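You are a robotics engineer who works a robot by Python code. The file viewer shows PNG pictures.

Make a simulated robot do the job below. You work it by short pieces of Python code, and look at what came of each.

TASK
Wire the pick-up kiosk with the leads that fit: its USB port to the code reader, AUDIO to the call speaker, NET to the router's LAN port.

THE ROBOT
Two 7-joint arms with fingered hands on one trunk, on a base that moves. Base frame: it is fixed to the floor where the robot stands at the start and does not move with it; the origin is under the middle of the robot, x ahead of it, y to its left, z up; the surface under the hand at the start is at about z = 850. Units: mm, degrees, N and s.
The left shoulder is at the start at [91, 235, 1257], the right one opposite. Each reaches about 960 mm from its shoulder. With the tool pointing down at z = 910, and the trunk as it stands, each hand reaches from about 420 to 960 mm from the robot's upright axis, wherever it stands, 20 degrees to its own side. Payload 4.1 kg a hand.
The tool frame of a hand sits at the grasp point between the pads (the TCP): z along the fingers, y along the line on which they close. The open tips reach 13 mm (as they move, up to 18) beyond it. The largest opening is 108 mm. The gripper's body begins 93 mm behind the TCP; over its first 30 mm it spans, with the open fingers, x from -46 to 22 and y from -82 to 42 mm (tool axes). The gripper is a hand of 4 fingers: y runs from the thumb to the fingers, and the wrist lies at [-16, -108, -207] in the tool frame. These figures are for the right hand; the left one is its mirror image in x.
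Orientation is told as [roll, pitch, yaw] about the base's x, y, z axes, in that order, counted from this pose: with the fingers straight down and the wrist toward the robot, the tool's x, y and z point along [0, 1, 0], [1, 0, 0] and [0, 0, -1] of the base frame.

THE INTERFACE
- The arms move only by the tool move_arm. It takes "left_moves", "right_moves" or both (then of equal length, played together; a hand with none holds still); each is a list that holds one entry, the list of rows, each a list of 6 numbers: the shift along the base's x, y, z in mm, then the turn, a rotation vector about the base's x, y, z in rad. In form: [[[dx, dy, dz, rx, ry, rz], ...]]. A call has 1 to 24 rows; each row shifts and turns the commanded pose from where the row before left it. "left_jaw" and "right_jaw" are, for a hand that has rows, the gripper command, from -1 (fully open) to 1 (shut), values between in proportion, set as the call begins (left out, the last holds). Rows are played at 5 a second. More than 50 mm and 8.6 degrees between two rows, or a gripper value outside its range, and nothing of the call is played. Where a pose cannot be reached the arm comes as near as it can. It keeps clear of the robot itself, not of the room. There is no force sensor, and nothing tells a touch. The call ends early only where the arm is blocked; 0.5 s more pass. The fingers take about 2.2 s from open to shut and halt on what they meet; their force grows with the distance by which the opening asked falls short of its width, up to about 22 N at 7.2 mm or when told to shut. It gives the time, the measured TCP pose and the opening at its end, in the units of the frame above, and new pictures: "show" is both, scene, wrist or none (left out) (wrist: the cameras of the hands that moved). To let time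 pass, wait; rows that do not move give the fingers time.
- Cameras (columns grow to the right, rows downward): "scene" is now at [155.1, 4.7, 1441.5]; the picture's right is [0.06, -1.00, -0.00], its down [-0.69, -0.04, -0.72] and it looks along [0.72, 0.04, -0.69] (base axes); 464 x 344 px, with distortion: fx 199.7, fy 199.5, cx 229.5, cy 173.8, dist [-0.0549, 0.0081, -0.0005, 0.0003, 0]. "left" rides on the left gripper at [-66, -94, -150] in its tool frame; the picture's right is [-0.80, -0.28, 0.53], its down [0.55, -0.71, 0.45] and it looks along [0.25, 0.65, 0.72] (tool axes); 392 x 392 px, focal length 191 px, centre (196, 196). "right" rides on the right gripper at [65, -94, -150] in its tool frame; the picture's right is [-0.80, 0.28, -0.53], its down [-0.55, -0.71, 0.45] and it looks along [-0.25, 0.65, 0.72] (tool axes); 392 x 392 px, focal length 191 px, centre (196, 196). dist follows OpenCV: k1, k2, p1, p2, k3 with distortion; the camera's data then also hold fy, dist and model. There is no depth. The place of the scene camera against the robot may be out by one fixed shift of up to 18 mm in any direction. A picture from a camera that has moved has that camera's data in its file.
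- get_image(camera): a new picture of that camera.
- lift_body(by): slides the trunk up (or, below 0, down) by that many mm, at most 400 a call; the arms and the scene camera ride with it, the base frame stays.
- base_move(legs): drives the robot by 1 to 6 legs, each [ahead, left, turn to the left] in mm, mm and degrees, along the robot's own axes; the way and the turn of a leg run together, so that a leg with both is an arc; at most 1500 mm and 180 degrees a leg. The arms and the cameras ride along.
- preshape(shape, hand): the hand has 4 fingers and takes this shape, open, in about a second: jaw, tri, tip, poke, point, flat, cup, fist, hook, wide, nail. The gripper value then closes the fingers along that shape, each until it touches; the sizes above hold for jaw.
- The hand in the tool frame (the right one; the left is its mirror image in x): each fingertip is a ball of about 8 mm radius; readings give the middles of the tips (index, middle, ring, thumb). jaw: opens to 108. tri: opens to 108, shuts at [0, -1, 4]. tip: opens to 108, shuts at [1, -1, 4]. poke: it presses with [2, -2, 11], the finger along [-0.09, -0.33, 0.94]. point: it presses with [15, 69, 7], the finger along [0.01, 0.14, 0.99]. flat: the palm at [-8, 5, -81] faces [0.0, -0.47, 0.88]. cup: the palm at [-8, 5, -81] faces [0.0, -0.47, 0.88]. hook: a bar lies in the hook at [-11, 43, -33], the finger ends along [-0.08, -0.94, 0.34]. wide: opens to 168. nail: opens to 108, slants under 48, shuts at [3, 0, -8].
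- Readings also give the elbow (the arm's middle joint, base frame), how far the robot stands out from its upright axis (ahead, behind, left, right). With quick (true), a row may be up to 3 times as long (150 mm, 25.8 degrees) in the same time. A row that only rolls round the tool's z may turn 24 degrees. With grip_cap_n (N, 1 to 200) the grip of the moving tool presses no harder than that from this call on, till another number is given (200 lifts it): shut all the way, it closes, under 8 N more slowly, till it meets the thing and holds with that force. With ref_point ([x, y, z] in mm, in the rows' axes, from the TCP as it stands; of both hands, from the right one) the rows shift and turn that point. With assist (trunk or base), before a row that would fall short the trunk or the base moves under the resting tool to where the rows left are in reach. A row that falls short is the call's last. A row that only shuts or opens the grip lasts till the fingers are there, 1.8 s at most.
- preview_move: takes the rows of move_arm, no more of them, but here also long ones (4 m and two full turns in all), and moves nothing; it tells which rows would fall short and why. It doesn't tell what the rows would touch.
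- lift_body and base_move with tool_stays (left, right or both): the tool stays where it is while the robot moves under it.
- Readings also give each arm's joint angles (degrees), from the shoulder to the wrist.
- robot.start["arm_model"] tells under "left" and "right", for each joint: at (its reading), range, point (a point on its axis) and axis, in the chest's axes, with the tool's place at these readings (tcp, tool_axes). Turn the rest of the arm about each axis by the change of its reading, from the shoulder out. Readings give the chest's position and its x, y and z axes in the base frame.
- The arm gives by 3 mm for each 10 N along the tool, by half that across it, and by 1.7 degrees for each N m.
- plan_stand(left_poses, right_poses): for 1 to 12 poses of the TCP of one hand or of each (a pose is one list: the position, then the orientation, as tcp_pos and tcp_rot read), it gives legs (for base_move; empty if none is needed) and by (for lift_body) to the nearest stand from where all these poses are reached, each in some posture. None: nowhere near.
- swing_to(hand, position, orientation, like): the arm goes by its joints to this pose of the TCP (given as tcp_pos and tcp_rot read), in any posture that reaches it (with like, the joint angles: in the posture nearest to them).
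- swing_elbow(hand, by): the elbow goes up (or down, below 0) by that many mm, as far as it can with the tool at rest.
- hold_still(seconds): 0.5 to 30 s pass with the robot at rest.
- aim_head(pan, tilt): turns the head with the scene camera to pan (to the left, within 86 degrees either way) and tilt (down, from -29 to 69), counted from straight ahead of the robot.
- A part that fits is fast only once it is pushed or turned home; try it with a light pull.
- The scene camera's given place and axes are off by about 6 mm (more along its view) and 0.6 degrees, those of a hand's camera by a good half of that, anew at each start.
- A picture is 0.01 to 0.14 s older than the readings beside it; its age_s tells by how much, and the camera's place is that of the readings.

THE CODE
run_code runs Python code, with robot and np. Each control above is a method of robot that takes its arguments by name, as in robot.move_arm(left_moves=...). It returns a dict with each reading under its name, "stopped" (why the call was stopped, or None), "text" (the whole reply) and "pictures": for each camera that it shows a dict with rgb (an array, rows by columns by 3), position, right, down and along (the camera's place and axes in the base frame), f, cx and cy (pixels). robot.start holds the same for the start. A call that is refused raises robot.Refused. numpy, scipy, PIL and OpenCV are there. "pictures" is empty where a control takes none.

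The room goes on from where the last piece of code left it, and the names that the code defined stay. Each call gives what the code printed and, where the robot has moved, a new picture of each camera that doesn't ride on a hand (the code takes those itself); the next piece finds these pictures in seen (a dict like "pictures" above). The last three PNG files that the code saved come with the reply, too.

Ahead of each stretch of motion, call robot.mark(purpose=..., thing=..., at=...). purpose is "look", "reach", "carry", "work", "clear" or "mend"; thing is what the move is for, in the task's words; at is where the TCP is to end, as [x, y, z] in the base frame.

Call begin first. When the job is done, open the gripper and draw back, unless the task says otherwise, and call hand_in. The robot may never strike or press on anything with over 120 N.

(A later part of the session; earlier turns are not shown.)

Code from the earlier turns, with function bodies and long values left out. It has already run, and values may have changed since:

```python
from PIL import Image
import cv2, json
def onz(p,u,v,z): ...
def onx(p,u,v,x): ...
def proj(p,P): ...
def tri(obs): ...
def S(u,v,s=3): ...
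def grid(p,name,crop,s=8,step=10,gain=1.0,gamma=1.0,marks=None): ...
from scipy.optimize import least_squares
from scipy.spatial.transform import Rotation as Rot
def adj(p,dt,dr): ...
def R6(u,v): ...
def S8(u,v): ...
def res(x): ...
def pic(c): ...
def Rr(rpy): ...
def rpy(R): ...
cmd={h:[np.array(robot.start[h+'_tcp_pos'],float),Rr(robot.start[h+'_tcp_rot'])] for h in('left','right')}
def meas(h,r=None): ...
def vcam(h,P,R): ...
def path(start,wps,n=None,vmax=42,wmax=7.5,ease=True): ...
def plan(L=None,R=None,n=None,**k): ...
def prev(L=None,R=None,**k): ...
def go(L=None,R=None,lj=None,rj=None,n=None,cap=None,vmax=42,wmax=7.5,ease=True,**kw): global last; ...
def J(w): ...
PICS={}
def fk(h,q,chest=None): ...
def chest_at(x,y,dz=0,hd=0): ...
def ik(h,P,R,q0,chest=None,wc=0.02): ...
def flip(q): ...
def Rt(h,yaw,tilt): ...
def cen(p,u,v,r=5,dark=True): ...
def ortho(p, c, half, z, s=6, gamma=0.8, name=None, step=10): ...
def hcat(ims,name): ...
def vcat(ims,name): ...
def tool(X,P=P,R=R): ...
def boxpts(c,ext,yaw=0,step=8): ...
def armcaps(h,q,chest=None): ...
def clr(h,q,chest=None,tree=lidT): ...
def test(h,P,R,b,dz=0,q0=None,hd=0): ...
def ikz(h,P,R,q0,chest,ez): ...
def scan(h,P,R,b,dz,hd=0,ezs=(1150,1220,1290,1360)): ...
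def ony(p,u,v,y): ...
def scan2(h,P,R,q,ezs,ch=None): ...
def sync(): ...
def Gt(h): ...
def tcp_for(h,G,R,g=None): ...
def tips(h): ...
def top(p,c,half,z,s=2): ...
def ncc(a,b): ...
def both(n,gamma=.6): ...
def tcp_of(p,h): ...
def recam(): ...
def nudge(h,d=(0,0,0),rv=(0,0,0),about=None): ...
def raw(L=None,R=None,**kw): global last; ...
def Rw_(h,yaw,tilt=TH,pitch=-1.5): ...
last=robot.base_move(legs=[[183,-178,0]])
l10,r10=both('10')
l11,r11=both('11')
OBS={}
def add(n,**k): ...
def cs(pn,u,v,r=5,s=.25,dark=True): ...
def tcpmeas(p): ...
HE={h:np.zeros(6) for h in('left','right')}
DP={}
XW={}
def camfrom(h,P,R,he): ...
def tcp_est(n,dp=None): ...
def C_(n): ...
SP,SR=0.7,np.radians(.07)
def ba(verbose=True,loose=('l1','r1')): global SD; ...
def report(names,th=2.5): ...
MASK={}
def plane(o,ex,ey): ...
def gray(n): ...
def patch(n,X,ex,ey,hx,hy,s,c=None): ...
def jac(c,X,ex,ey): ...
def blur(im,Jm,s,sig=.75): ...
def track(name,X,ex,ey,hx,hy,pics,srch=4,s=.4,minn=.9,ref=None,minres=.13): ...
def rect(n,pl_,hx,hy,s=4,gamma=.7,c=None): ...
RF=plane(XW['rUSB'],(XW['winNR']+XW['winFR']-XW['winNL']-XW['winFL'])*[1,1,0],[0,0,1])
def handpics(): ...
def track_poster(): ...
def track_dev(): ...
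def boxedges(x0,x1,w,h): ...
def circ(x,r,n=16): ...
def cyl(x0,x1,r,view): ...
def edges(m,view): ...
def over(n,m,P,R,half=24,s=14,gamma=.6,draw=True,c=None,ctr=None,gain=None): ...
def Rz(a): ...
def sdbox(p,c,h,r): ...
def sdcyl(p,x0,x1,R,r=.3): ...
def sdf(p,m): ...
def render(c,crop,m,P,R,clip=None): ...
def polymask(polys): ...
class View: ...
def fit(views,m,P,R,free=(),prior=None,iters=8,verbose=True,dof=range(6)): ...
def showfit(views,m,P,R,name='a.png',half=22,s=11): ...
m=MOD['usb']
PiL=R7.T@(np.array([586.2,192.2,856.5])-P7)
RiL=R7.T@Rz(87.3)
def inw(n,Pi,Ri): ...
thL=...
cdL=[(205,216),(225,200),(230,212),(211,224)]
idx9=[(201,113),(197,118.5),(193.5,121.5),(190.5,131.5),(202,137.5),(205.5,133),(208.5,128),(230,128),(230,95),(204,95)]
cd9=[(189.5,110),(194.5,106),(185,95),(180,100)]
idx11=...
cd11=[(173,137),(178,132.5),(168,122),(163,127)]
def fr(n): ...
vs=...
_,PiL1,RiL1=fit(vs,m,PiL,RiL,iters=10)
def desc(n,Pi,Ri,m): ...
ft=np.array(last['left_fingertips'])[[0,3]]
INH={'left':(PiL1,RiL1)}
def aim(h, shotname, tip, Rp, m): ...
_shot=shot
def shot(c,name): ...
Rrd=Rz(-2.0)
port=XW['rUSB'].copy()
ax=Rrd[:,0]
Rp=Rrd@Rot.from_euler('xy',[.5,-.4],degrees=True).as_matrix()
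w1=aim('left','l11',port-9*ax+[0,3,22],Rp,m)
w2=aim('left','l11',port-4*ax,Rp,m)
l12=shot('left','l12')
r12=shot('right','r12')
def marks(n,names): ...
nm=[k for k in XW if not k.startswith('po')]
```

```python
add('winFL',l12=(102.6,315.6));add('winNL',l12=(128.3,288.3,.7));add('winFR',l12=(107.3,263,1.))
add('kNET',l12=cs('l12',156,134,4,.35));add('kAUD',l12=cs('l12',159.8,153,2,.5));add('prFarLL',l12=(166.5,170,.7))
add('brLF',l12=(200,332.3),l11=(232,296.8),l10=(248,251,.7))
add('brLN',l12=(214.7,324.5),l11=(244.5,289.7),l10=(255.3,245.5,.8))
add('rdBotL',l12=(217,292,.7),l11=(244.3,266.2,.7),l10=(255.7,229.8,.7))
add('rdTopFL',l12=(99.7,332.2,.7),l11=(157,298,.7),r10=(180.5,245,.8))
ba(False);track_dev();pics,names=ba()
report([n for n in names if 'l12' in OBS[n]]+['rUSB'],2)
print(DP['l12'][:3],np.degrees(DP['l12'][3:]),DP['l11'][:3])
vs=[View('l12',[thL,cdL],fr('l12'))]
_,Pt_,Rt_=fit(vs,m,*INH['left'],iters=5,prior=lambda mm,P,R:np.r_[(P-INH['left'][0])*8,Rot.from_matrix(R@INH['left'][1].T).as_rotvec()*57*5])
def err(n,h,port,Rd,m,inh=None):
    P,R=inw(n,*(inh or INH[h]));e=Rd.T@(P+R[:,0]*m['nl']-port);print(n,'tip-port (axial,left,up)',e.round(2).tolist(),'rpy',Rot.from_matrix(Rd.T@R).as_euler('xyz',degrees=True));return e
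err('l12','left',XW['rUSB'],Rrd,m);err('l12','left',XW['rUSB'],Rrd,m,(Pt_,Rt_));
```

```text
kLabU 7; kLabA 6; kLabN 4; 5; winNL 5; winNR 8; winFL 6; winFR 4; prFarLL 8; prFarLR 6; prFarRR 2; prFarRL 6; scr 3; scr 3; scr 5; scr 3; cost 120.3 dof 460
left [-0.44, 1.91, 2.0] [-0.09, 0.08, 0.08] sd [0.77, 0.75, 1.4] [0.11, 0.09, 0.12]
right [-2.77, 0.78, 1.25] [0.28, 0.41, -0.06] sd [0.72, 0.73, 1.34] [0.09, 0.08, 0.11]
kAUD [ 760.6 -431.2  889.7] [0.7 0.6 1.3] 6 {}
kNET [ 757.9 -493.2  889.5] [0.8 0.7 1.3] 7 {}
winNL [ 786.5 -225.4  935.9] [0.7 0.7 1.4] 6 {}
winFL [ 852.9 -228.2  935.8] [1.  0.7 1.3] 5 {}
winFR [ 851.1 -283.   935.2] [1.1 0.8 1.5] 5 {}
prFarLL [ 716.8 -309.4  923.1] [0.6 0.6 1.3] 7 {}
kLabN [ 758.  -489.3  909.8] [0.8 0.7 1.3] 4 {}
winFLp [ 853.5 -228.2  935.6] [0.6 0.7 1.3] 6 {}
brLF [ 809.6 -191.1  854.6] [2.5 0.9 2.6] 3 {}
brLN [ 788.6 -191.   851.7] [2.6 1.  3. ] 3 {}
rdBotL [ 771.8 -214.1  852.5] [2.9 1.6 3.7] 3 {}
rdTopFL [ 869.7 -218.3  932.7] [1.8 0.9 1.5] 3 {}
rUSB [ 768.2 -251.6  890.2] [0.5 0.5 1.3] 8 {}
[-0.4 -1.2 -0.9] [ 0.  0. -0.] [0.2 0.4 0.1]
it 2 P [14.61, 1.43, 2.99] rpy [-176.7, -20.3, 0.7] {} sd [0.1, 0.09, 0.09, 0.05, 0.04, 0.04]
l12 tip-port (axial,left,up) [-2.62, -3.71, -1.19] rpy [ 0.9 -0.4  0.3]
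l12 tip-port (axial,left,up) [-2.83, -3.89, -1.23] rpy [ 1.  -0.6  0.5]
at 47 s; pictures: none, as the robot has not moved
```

```python
INH['left']=(Pt_,Rt_)
def stamp(k):
    shot('left','l'+k);shot('right','r'+k)
def follow(new,old,names=None,r=6,minn=.85):
    # carry the observations of `old` over to the nearby picture `new` by patch matching
    c0,c1=C_(old),C_(new);g0,g1=gray(old),gray(new);cnt=0;mk=cv2.erode(MASK[PICS[new]['cam']],np.ones((15,15),np.uint8))
    for n in names or list(OBS):
        if old not in OBS[n] or n not in XW:continue
        u0=np.array(OBS[n][old][:2]);u1=u0+proj(c1,XW[n])[0]-proj(c0,XW[n])[0]
        if min(u0.min(),u1.min())<r+5 or max(u0.max(),u1.max())>386-r:continue
        if mk[int(u1[1]),int(u1[0])]:continue
        a=cv2.getRectSubPix(g0,(2*r+1,2*r+1),tuple(u0));b=cv2.getRectSubPix(g1,(2*r+9,2*r+9),tuple(u1))
        a=cv2.resize(a,None,fx=5,fy=5,interpolation=cv2.INTER_CUBIC);b=cv2.resize(b,None,fx=5,fy=5,interpolation=cv2.INTER_CUBIC)
        R_=cv2.matchTemplate(b,a,cv2.TM_CCOEFF_NORMED);j,i=np.unravel_index(R_.argmax(),R_.shape)
        if R_.max()<minn or min(i,j)<1 or max(i,j)>39:continue
        di=(R_[j,i+1]-R_[j,i-1])/2/(2*R_[j,i]-R_[j,i+1]-R_[j,i-1]);dj=(R_[j+1,i]-R_[j-1,i])/2/(2*R_[j,i]-R_[j+1,i]-R_[j-1,i])
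        OBS[n][new]=(*(u1+(np.array([i+di,j+dj])-20)/5),OBS[n][old][2]);cnt+=1
    return cnt
def locate(n):
    h=PICS[n]['cam'];ns=[k for k in OBS if n in OBS[k] and k in XW];X=np.array([XW[k] for k in ns]);o=np.array([OBS[k][n] for k in ns])
    def f(dp): return np.r_[((proj(camfrom(h,*tcp_est(n,dp),HE[h]),X)-o[:,:2])/o[:,2:3]).ravel(),dp[:3]/1.2,dp[3:]/SR]
    s=least_squares(f,np.zeros(6),loss='soft_l1',f_scale=2,x_scale=[1,1,1,.003,.003,.003]);DP[n]=s.x
    print(n,len(ns),'dp',s.x[:3],'rms',np.sqrt((s.fun[:-6]**2).mean()).round(2),'tcp-cmd',tcp_est(n)[0]-PICS[n]['cmd'][0])
raw(L=[[*(Rrd@[0,3.6,1.2])]])
stamp('13');follow('l13','l12');locate('l13');err('l13','left',XW['rUSB'],Rrd,m);
```

```text
left pos [ 742.4 -249.4  887.9] rot [20.8, -2.6, -91.0] err [ 0.8 -3.2 -1.2] [ 0.2 -0.1  0.3] w 12.6 [[-3.3, 13.8, -7.2], [-0.9, -13.2, -9.4]]
l13 11 dp [-0.2  0.1 -0.1] rms 0.53 tcp-cmd [ 0.3 -3.4 -1.2]
l13 tip-port (axial,left,up) [-2.62, 0.14, 0.22] rpy [ 1.  -0.6  0.4]
at 48 s; pictures: scene
```

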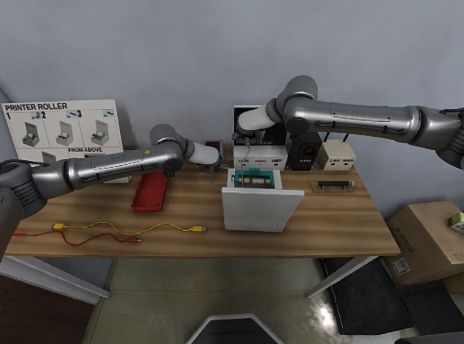

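```python
robot.mark(purpose='work',thing='USB plug into the code reader',at=[755,-248,888])
def inhand(n,h,m,masks,k=8,kr=5):
    P0,R0_=INH[h];v=[View(n,masks,fr(n))]
    _,P,R=fit(v,m,P0,R0_,iters=5,verbose=False,prior=lambda mm,P,R:np.r_[(P-P0)*k,Rot.from_matrix(R@R0_.T).as_rotvec()*57*kr])
    print('  in-hand shift',(R0_.T@(P-P0)).round(2).tolist(),np.degrees(Rot.from_matrix(R0_.T@R).as_rotvec()));return P,R
raw(L=[[*(ax*2.2)]]*3)
stamp('14');follow('l14','l13');locate('l14');ih=inhand('l14','left',m,[thL,cdL],4,2);err('l14','left',XW['rUSB'],Rrd,m,ih)
hcat([over('l13',m,*inw('l13',*INH['left']),24,12),over('l14',m,*inw('l14',*INH['left']),24,12)],'b.png');
```

```text
left pos [ 746.5 -248.1  888.8] rot [21.0, -2.8, -91.1] err [-1.7 -1.7 -0.3] [-0.  -0.3  0.2] w 12.2 [[-1.9, 13.9, -8.5], [-0.9, -13.2, -9.4]]
l14 10 dp [-1.  -1.   0.5] rms 1.51 tcp-cmd [-2.1 -2.9 -0.2]
  in-hand shift [-0.01, -0.4, 0.11] [-0.9 -0.4  0.8]
l14 tip-port (axial,left,up) [1.5, 0.24, 1.49] rpy [-0.1 -1.2  1.1]
at 49 s; pictures: scene, b.png
```

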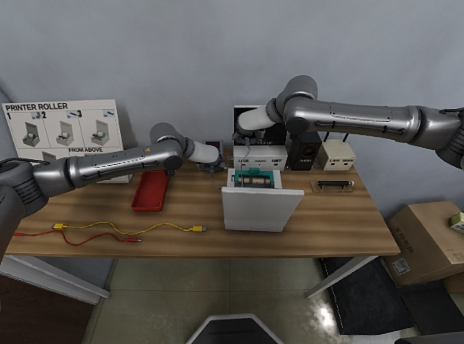

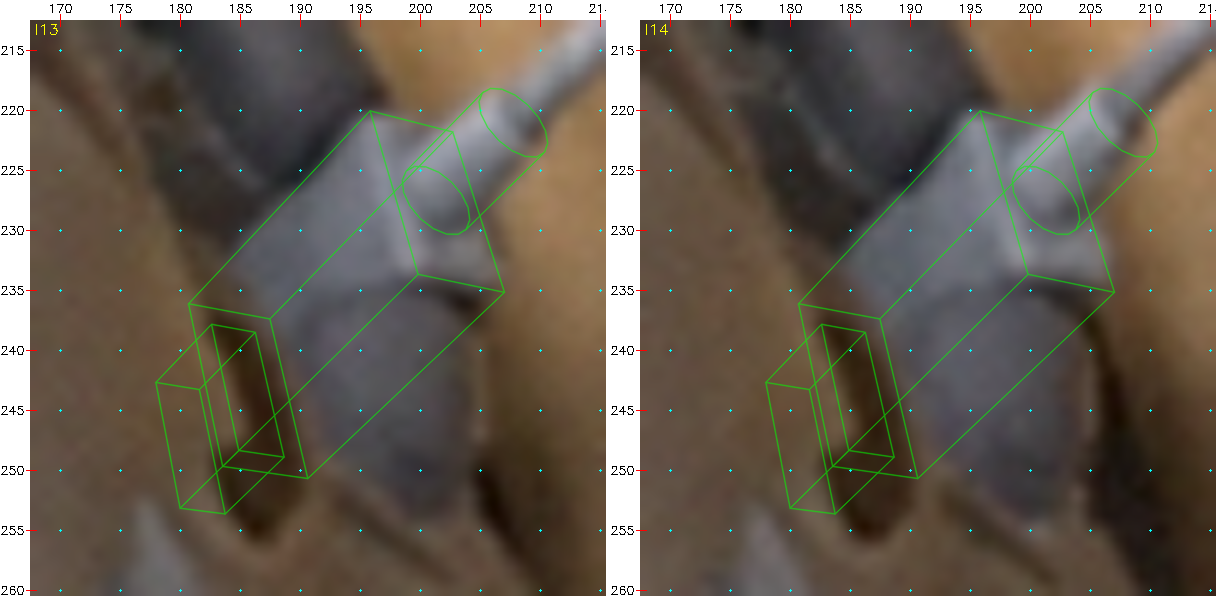

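```python
print(last['left_fingertips'])
for n in OBS:
    if 'l14' in OBS[n]: print(n,(proj(C_('l14'),XW[n])[0]-OBS[n]['l14'][:2]).round(1),np.round(np.array(OBS[n]['l14'][:2])-OBS[n]['l13'][:2],1))
hcat([grid(PICS['r13'],None,(135,135,215,215),9,gamma=.6),grid(PICS['r14'],None,(135,135,215,215),9,gamma=.6)],'a.png')
hcat([grid(PICS['l13'],None,(90,150,225,345),5,gamma=.55),grid(PICS['l14'],None,(90,150,225,345),5,gamma=.55)],'b.png');
P,R=tcp_est('l14');print(P+np.array(last['left_fingertips'])@R.T)
```

```text
[[-1.9, 13.9, -8.5], [8.4, -2.5, -63.7], [26.5, -4.3, -70.7], [-0.9, -13.2, -9.4]]
kAUD [0.1 0.5] [ 1.8 -1.9]
kNET [-0.2 -0.1] [ 1.8 -1.3]
winNL [-0.4 -0.8] [ 3.2 -2.6]
winFL [-0.1 -0. ] [ 2.6 -1.9]
winFR [-0.1  0.6] [ 2.1 -1.7]
prFarLL [ 3.5 -2.8] [-0.  -0.7]
kLabN [0.  0.2] [ 1.6 -1.4]
winFLp [-0.  0.] [ 2.6 -2. ]
brLF [-0.2  0.2] [ 3.4 -1.6]
rdTopFL [0.2 0. ] [ 2.2 -1.5]
[[ 741.  -262.8  896.8]
 [ 731.2 -243.6  951.2]
 [ 745.6 -241.5  964.2]
 [ 742.1 -235.6  896.8]]
at 49 s; pictures: a.png, b.png
```

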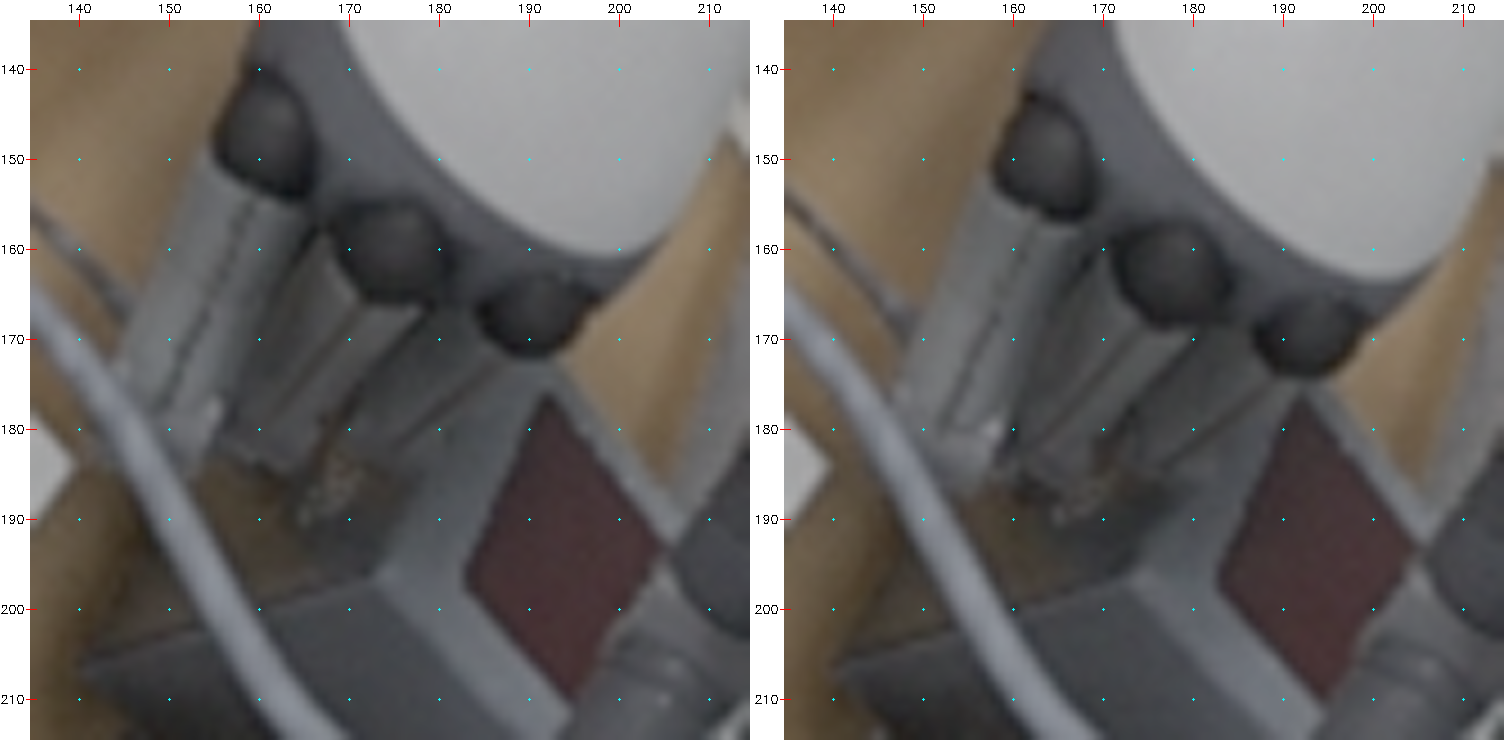

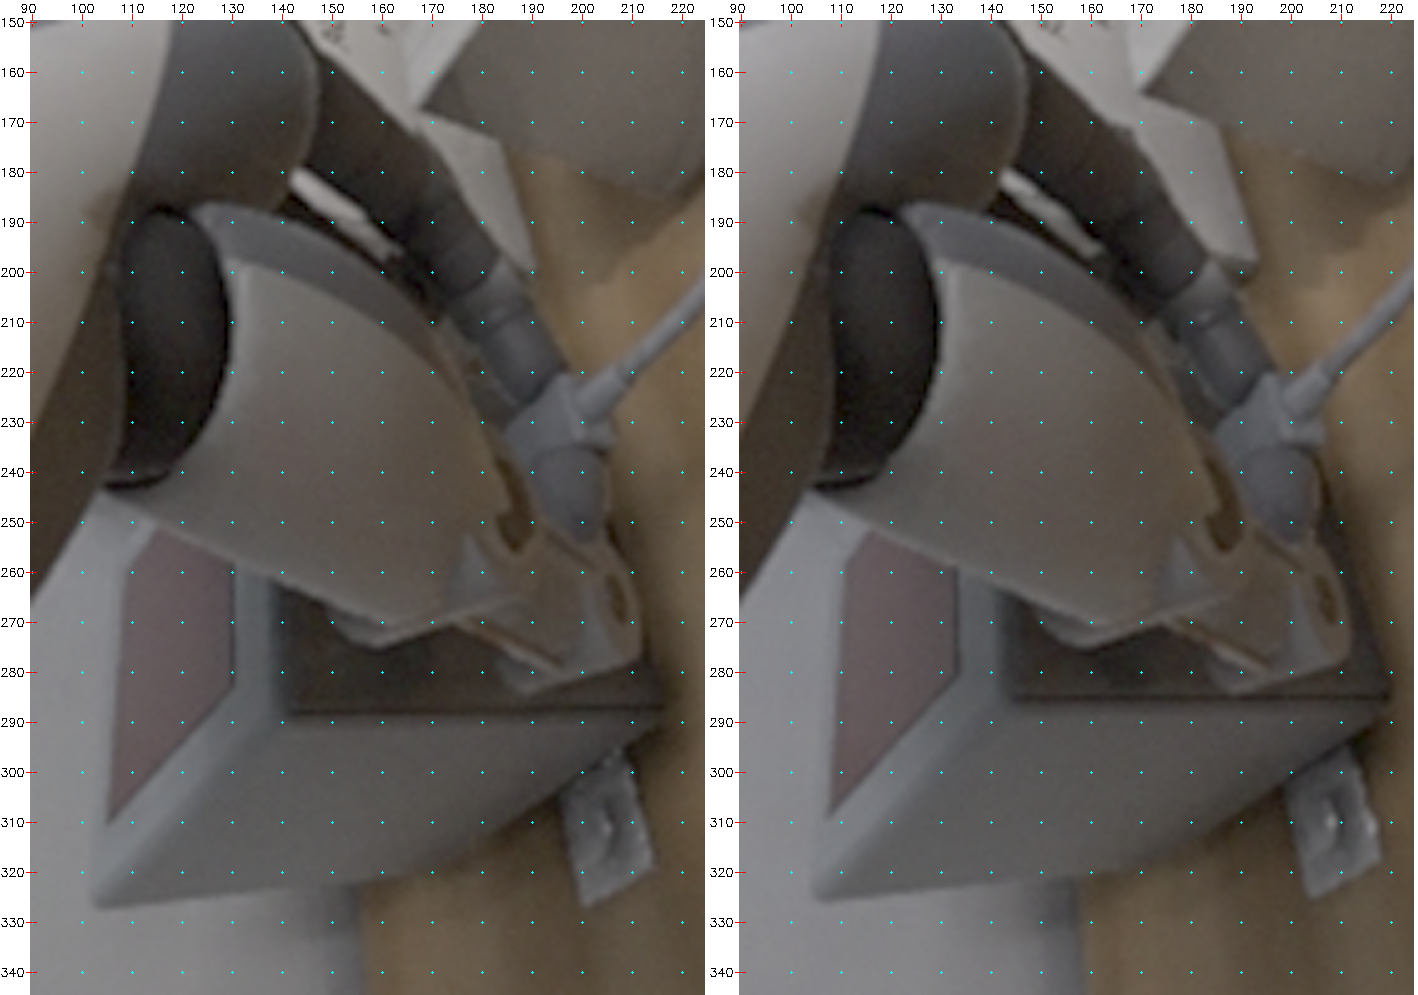

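```python
del OBS['prFarLL']['l14'],OBS['prFarLL']['l13']
locate('l14');err('l14','left',XW['rUSB'],Rrd,m,ih)
stamp('14b');follow('l14b','l14');locate('l14b');e=err('l14b','left',XW['rUSB'],Rrd,m,ih)
raw(L=[[*(Rrd@[2,0,-.4])]]*2)
stamp('15');follow('l15','l14');locate('l15');ih=inhand('l15','left',m,[thL,cdL],4,2);err('l15','left',XW['rUSB'],Rrd,m,ih)
print(last['left_fingertips'])
hcat([over('l14',m,*inw('l14',*INH['left']),24,12),over('l15',m,*inw('l15',*INH['left']),24,12)],'b.png');
```

```text
l14 9 dp [-0.5 -1.1  0.4] rms 0.48 tcp-cmd [-1.7 -3.  -0.2]
l14 tip-port (axial,left,up) [1.93, 0.14, 1.42] rpy [-0.1 -1.2  1. ]
l14b 9 dp [-0.6 -1.   0.4] rms 0.48 tcp-cmd [-1.8 -2.9 -0.2]
l14b tip-port (axial,left,up) [1.86, 0.2, 1.43] rpy [-0.1 -1.2  1. ]
left pos [ 747.4 -249.1  889.3] rot [21.6, -2.6, -91.6] err [-4.8 -2.6  1. ] [ 0.2 -0.9 -0.3] w 11.8 [[-3.1, 12.9, -8.0], [-0.9, -13.2, -9.4]]
l15 9 dp [-0. -0. -0.] rms 0.54 tcp-cmd [-4.6 -2.9  0.4]
  in-hand shift [-0.24, -0.1, 0.08] [-0.3 -0.1 -0.4]
l15 tip-port (axial,left,up) [2.79, 0.02, 1.46] rpy [ 0.6 -1.4 -0.6]
[[-3.1, 12.9, -8.0], [8.4, -2.5, -63.7], [27.2, -4.6, -71.8], [-0.9, -13.2, -9.4]]
at 50 s; pictures: scene, b.png
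```

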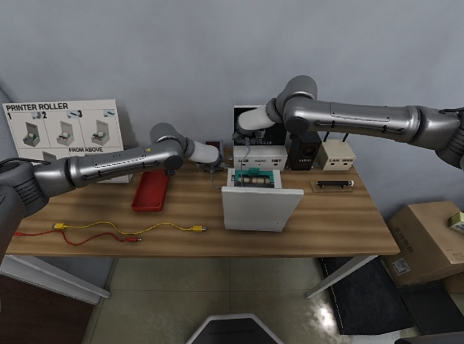

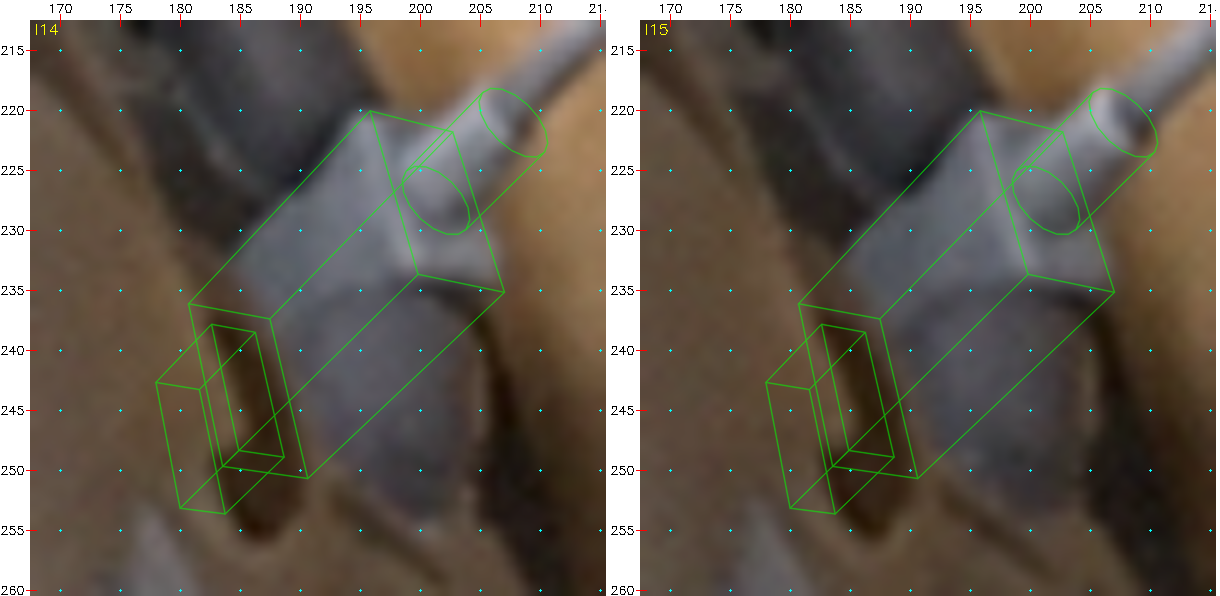

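```python
hcat([grid(PICS['r10'],None,(185,35,300,150),6,gamma=.6),grid(PICS['r11'],None,(165,85,255,170),8,gamma=.6)],'a.png')
follow('r15','r11');locate('r15')
c=C_('r15');o,ex,ey=RF
edge=[XW['rUSB']+a*ex+b*ey for a,b in[(-38,44),(0,44),(20,44),(38,44),(38,-38),(20,20),(20,30),(0,0)]]
hcat([grid(PICS['r15'],None,(140,150,205,215),11,gamma=.6,gain=1.3,marks=proj(c,edge)),grid(PICS['r11'],None,(140,150,205,215),11,gamma=.6,gain=1.3,marks=proj(C_('r11'),edge))],'b.png');
```

```text
r15 16 dp [0.6 0.5 0.2] rms 0.46 tcp-cmd [ 0.6 -2.3  0.8]
at 50 s; pictures: a.png, b.png
```

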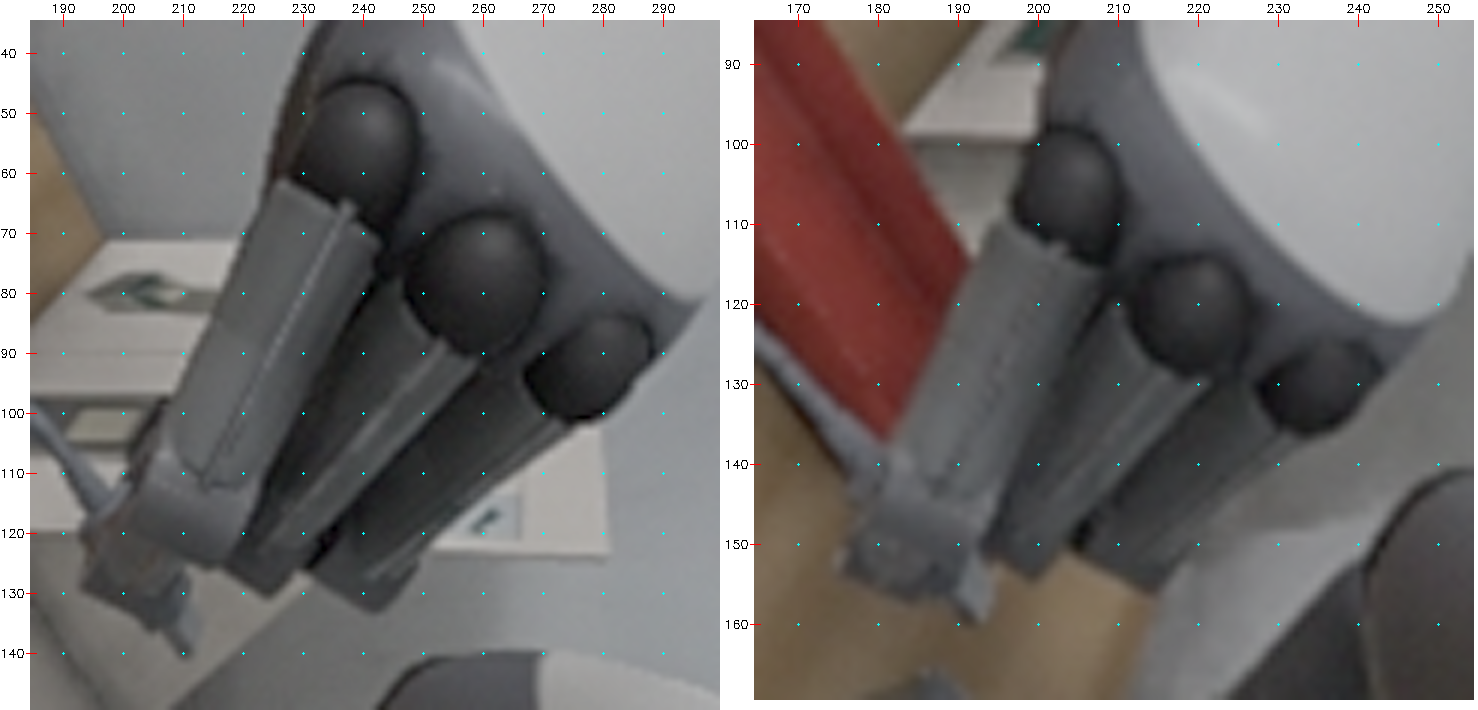

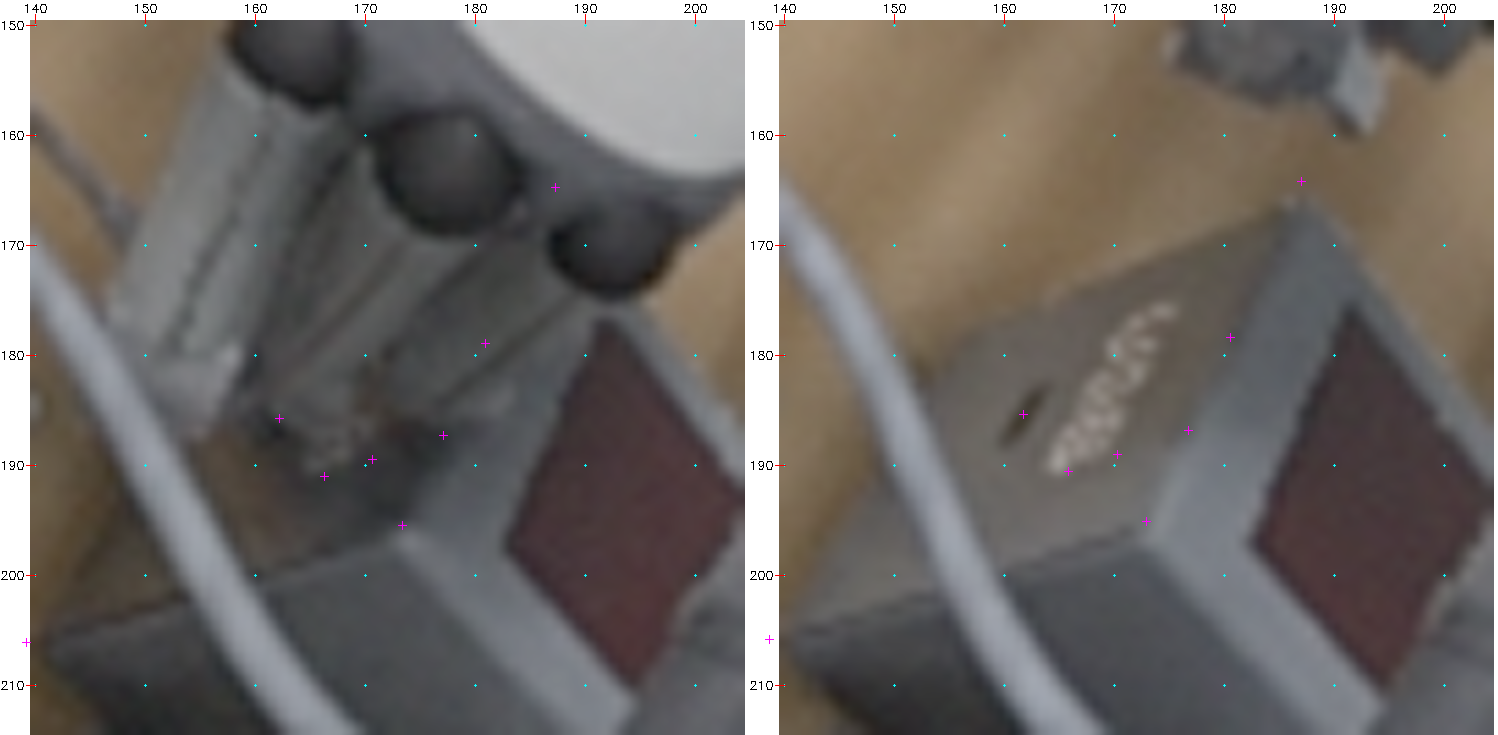

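```python
def relcam(cn,fn):
    c=dict(C_(cn));P,R=tcp_est(fn);c['position']=R.T@(c['position']-P)
    for k in('right','down','along'):c[k]=R.T@c[k]
    return c
P,R=tcp_est('l15')
for nme,a,b,c_ in[('ring PIP outer',(242.3,133.3),(214.3,156.3),(183.5,185)),('ring PIP inner',(230,126),(203.5,150.5),None),('mid PIP outer',(224,130.8),(199,154.5),(168,184)),('ring MCP ball',(277.5,92.5),(235,130),(192.3,170)),('mid MCP',(258.5,78.5),(218.7,121.5),(177.3,163.5)),('idx MCP',(239,55),(204,106),None)]:
    ob=[(relcam('r10','l10'),*a),(relcam('r11','l11'),*b)]+([(relcam('r15','l15'),*c_)] if c_ else [])
    X,e=tri(ob);print(nme,X,e,'vs port',Rrd.T@(P+R@X-XW['rUSB']))
```

```text
ring PIP outer [ 46.9   3.2 -24.3] [1.1, 1.7, 0.9] vs port [14.   0.3 38.4]
ring PIP inner [ 24.4  19.5 -30.3] [0.7, 0.7] vs port [ -9.  -16.3  36.5]
mid PIP outer [ 23.9  14.8 -18.4] [1.2, 1.2, 1.2] vs port [ -5.1 -12.   25. ]
ring MCP ball [ 32.9  31.9 -87.2] [0.7, 0.9, 0.6] vs port [-22.  -26.2  93. ]
mid MCP [ 10.6  36.6 -85.7] [0.5, 0.4, 0.3] vs port [-42.2 -31.4  83.6]
idx MCP [-12.8  30.1 -86.8] [0.1, 0.1] vs port [-64.4 -25.5  75.8]
at 50 s; pictures: none, as the robot has not moved
```

```python
robot.mark(purpose='mend',thing='knuckle clear of the code reader',at=[751,-248,890])
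def about(h,steps,g):
    # rows for [(shift, rotvec_deg)] about tool point g
    P,R=cmd[h];rows=[]
    for d,rv in steps:
        dR=Rot.from_rotvec(np.radians(rv)).as_matrix();R2=dR@R;P2=P+R@g+np.array(d)-R2@g
        rows.append(list(P2-P)+list(np.radians(rv)));P,R=P2,R2
    return rows
gL=np.array([-2,0,-7.5]);ay=Rrd[:,1]
rows=about('left',[(-4.2*ax+[0,0,.4],[0,0,0])]+[(0.8*ax,-3*ay)]*5,gL)
raw(L=rows,grip_cap_n=8)
stamp('16');hcat([grid(PICS['l16'],None,(90,100,250,345),4,gamma=.55,marks=marks('l16',nm)),grid(PICS['r16'],None,(125,135,215,215),9,gamma=.6)],'a.png')
over('l16',m,*inw('l16',*INH['left']),30,12).shape
Image.fromarray(over('l16',m,*inw('l16',*INH['left']),30,12)).save('b.png');print(last['left_fingertips'])
```

```text
left pos [ 751.5 -249.6  889.9] rot [35.4, -2.9, -92.1] err [-2.  -3.  -0.2] [-0.   0.3 -0.1] w 12.3 [[-2.0, 14.1, -7.8], [-0.9, -13.2, -9.4]]
[[-2.0, 14.1, -7.8], [8.4, -2.5, -63.7], [27.2, -4.8, -70.9], [-0.9, -13.2, -9.4]]
at 51 s; pictures: scene, a.png, b.png
```

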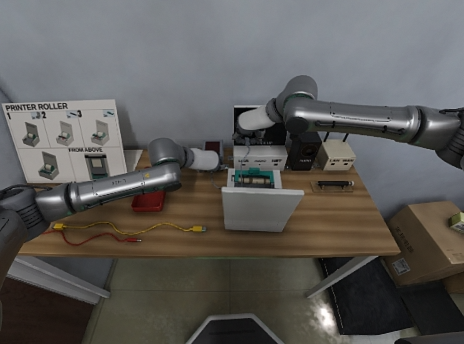

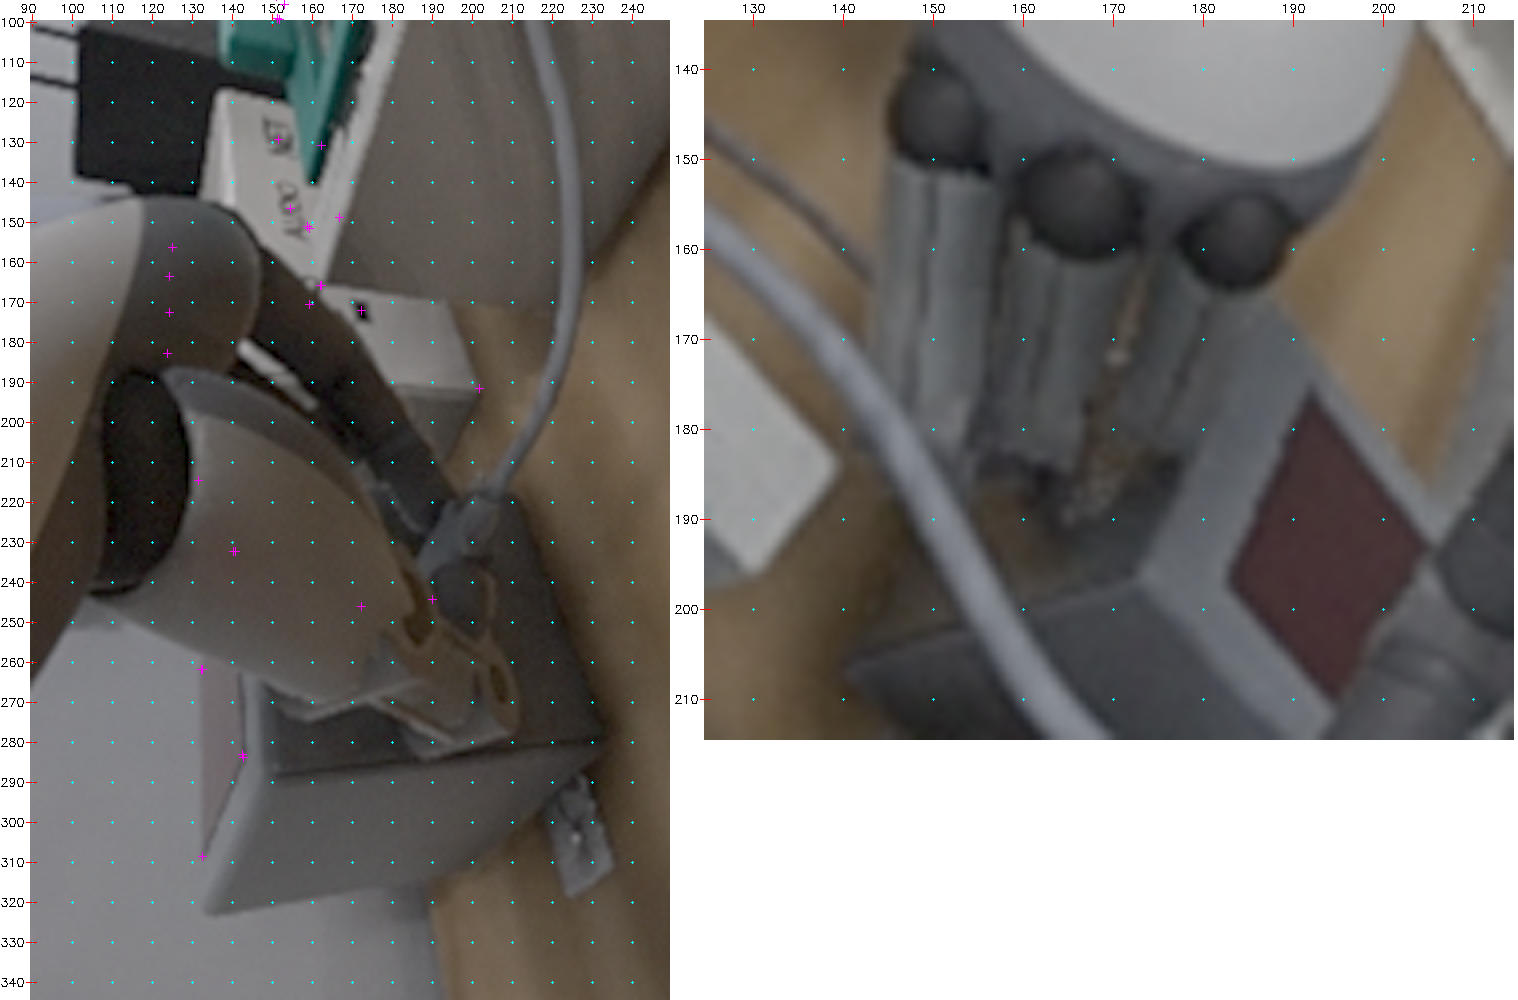

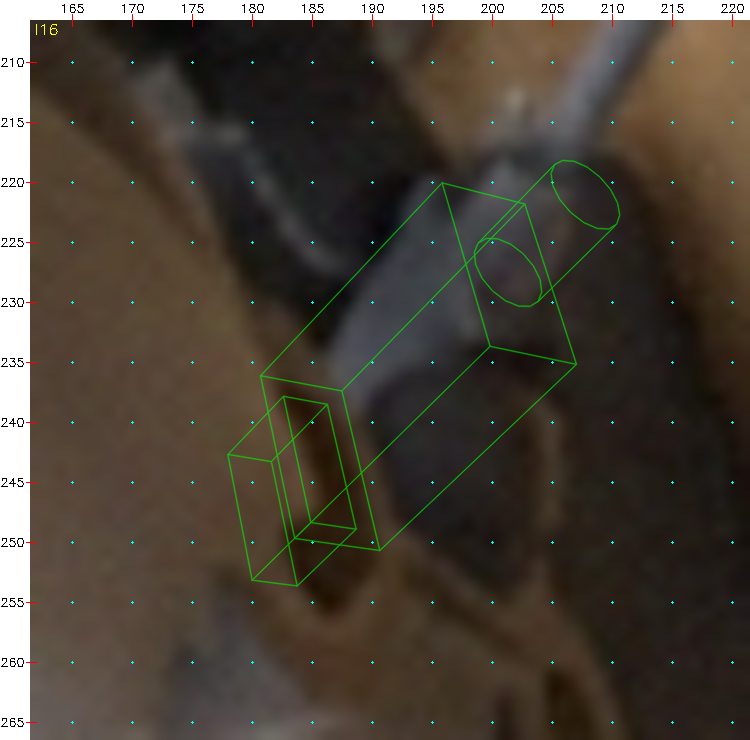

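```python
l16=PICS['l16']
add('kUSB',l16=cs('l16',172.3,172.3,3,.35));add('winFL',l16=(131.8,310,.8));add('brLF',l16=(224.3,318.5,.7));add('brLN',l16=(235.3,311.7,.7));add('rdTopFL',l16=(132.8,323.3,.7));add('rdBotL',l16=(233.5,280,.8));add('kBotL',l16=(201.7,192,.8))
locate('l16')
P,R=tcp_est('l16');Pi0=R.T@(XW['rUSB']+ax*(6-9)-P);Ri0=R.T@Rrd
cdL2=[(203,216),(210,195),(218,200),(208,218)]
v=[View('l16',[thL,cdL2],fr('l16'))]
def sockprior(n,port,Rd,m,k=6,kr=1.5):
    Pt,Rt_=tcp_est(n)
    def pr_(mm,Pi,Ri):
        P,R=Pt+Rt_@Pi,Rt_@Ri;e=Rd.T@(P+R[:,0]*m['nl']-port);return np.r_[e[1:]*k,Rot.from_matrix(Rd.T@R).as_rotvec()*57*kr]
    return pr_
_,Pi,Ri=fit(v,m,Pi0,Ri0,prior=sockprior('l16',XW['rUSB'],Rrd,m),iters=8)
err('l16','left',XW['rUSB'],Rrd,m,(Pi,Ri));INH['left']=(Pi,Ri);showfit(v,m,Pi,Ri,'a.png',24,12)
print('tips in plug frame',(np.array(last['left_fingertips'])[[0,3]]-Pi)@Ri)
```

```text
l16 7 dp [-0.3 -0.2 -0.2] rms 0.82 tcp-cmd [-1.6 -3.4 -0.5]
it 7 P [10.1, 1.22, 6.18] rpy [-177.5, -35.9, -0.5] {} sd [0.4, 0.2, 0.15, 0.14, 0.1, 0.12]
l16 tip-port (axial,left,up) [4.36, -0.11, 0.17] rpy [-0.7  0.5  0.2]
tips in plug frame [[-18.1 -12.6   4.7]
 [-17.9  14.8   5.6]]
at 51 s; pictures: a.png
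```

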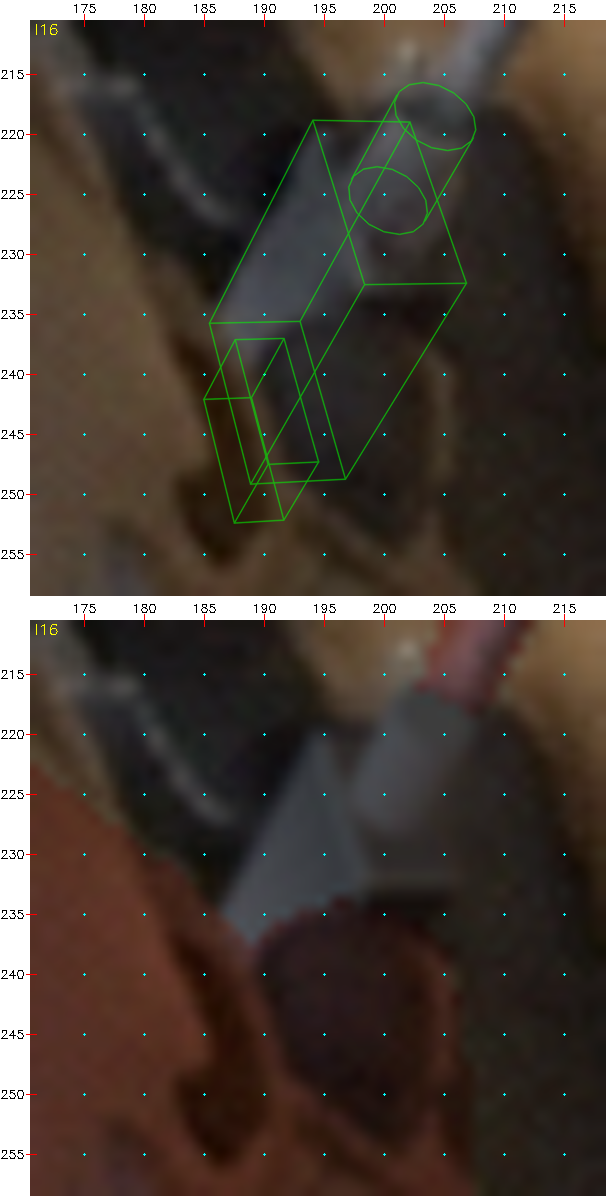

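```python
robot.mark(purpose='work',thing='USB plug into the code reader',at=[756,-250,890])
raw(L=[[0,0,0]]*2+[[*(ax*1.7)]]*3,grip_cap_n=20)
stamp('17');follow('l17','l16');locate('l17');ih=inhand('l17','left',m,[thL,cdL2],2,1.5);err('l17','left',XW['rUSB'],Rrd,m,ih)
print(last['left_fingertips'])
hcat([over('l16',m,*inw('l16',*INH['left']),24,12),over('l17',m,*inw('l17',*INH['left']),24,12)],'b.png');
```

```text
left pos [ 754.8 -250.1  890.7] rot [35.4, -2.9, -92.1] err [-3.8 -3.3  0.6] [-0.   0.3 -0.1] w 12.5 [[-2.1, 13.3, -7.4], [-1.0, -12.7, -9.5]]
l17 7 dp [-0.4 -0.  -0.7] rms 0.87 tcp-cmd [-4.  -3.3 -0.4]
  in-hand shift [0.01, -0.59, 0.15] [ 0.1 -0.5  0. ]
l17 tip-port (axial,left,up) [7.07, -0.62, 0.43] rpy [-0.6  0.   0.3]
[[-2.1, 13.3, -7.4], [9.1, -2.6, -64.4], [27.2, -4.8, -70.9], [-1.0, -12.7, -9.5]]
at 53 s; pictures: scene, b.png
```

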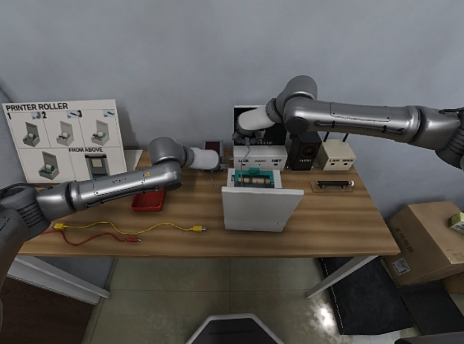

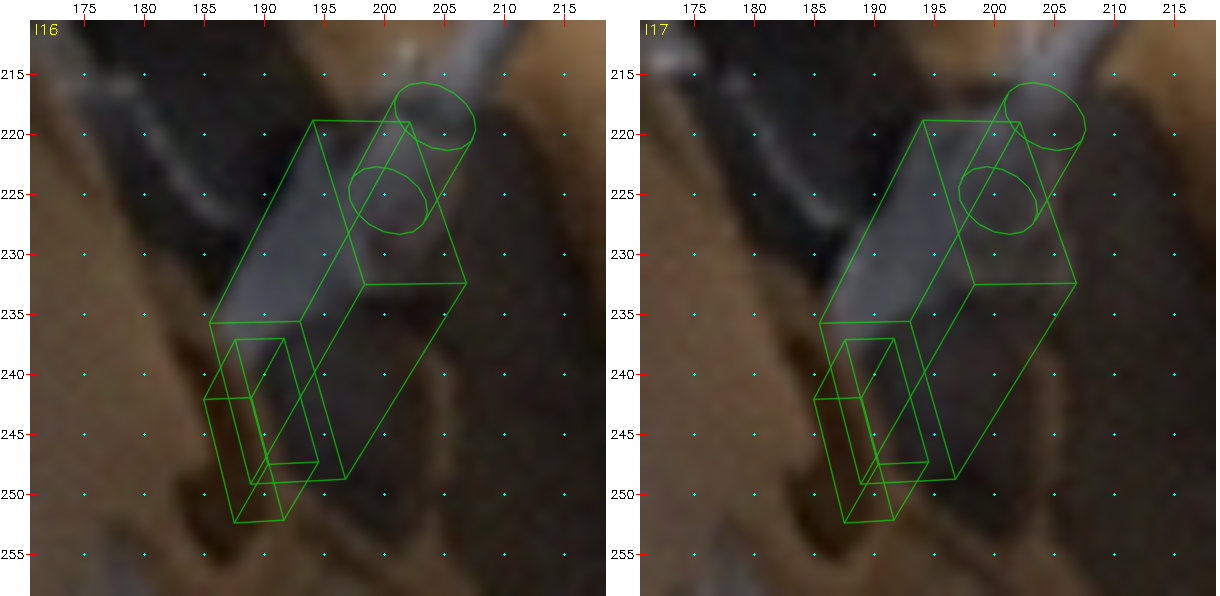

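```python
raw(L=[[*(ax*1.5)]])
stamp('18');follow('l18','l17');locate('l18');ih2=inhand('l18','left',m,[thL,cdL2],2,1.5);err('l18','left',XW['rUSB'],Rrd,m,ih2)
print(last['left_fingertips'])
for n in OBS:
    if 'l18' in OBS[n]: print(n,np.round(np.array(OBS[n]['l17'][:2])-OBS[n]['l16'][:2],2).tolist(),np.round(np.array(OBS[n]['l18'][:2])-OBS[n]['l17'][:2],2).tolist())
follow('r18','r11');locate('r18')
hcat([over('l18',m,*inw('l18',*ih2),24,12),over('r18',m,*inw('l18',*ih2),24,12),over('r18',m,*inw('l18',*ih2),24,12,draw=False)],'b.png');
```

```text
left pos [ 757.7 -248.9  889.4] rot [35.4, -2.9, -92.1] err [-2.4 -2.1 -0.7] [-0.   0.3 -0.1] w 12.4 [[-3.4, 12.6, -7.9], [-1.0, -12.7, -9.5]]
l18 7 dp [-0.4 -0.4 -0.2] rms 0.94 tcp-cmd [-3.  -3.3 -0.7]
  in-hand shift [-0.38, -0.37, 0.12] [ 0.1 -0.2 -0.1]
l18 tip-port (axial,left,up) [9.27, -0.4, 0.12] rpy [-0.6  0.3  0.2]
[[-3.4, 12.6, -7.9], [9.1, -2.6, -64.4], [27.2, -4.8, -70.9], [-1.0, -12.7, -9.5]]
kUSB [0.17, -1.63] [0.22, -1.38]
winFL [0.71, -1.16] [0.08, -0.5]
kBotL [1.04, -1.38] [0.49, -1.66]
brLF [1.51, -1.03] [1.01, -0.96]
brLN [1.17, -0.84] [1.36, -1.11]
rdBotL [1.13, -1.2] [1.3, -1.31]
rdTopFL [0.86, -0.85] [0.11, -0.67]
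r18 18 dp [-0.2 -0.4  1.2] rms 0.66 tcp-cmd [ 1.3 -2.2  0.7]
at 54 s; pictures: scene, b.png
```

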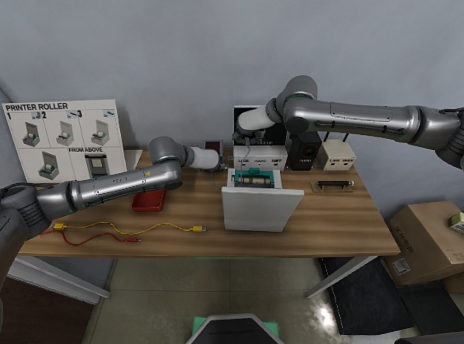

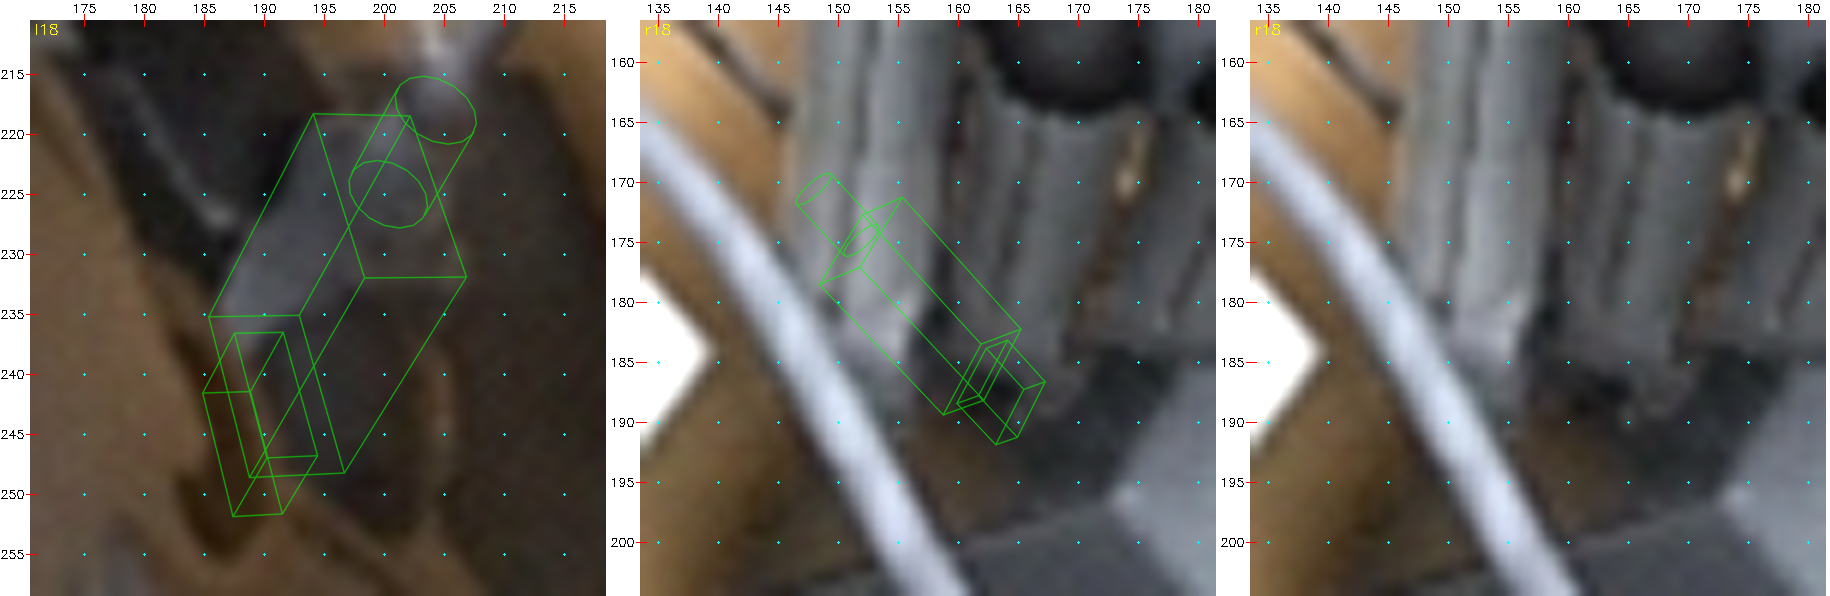

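```python
raw(L=[[*(ax*1.6)]])
stamp('19');follow('l19','l18');locate('l19');ih2=inhand('l19','left',m,[thL,cdL2],2,1.5);err('l19','left',XW['rUSB'],Rrd,m,ih2)
for n in OBS:
    if 'l19' in OBS[n]: print(n,np.round(np.array(OBS[n]['l19'][:2])-OBS[n]['l18'][:2],2).tolist())
```

```text
left pos [ 757.2 -248.5  890.2] rot [35.4, -2.9, -92.1] err [-4.5 -1.6  0.1] [-0.   0.3 -0.1] w 12.4 [[-3.4, 12.6, -7.9], [-1.0, -12.7, -9.5]]
l19 7 dp [ 0.2 -0.7 -0.5] rms 0.79 tcp-cmd [-3.9 -2.9 -0.3]
  in-hand shift [-0.09, -0.28, -0.1] [-0.  -0.1  0.4]
l19 tip-port (axial,left,up) [10.22, 0.1, 0.24] rpy [-0.7  0.4  0.7]
kUSB [0.36, -0.49]
winFL [0.25, -0.59]
kBotL [0.36, -0.55]
brLF [0.23, -0.19]
brLN [0.92, -0.97]
rdBotL [0.48, -0.66]
rdTopFL [0.15, -0.43]
at 54 s; pictures: scene
```

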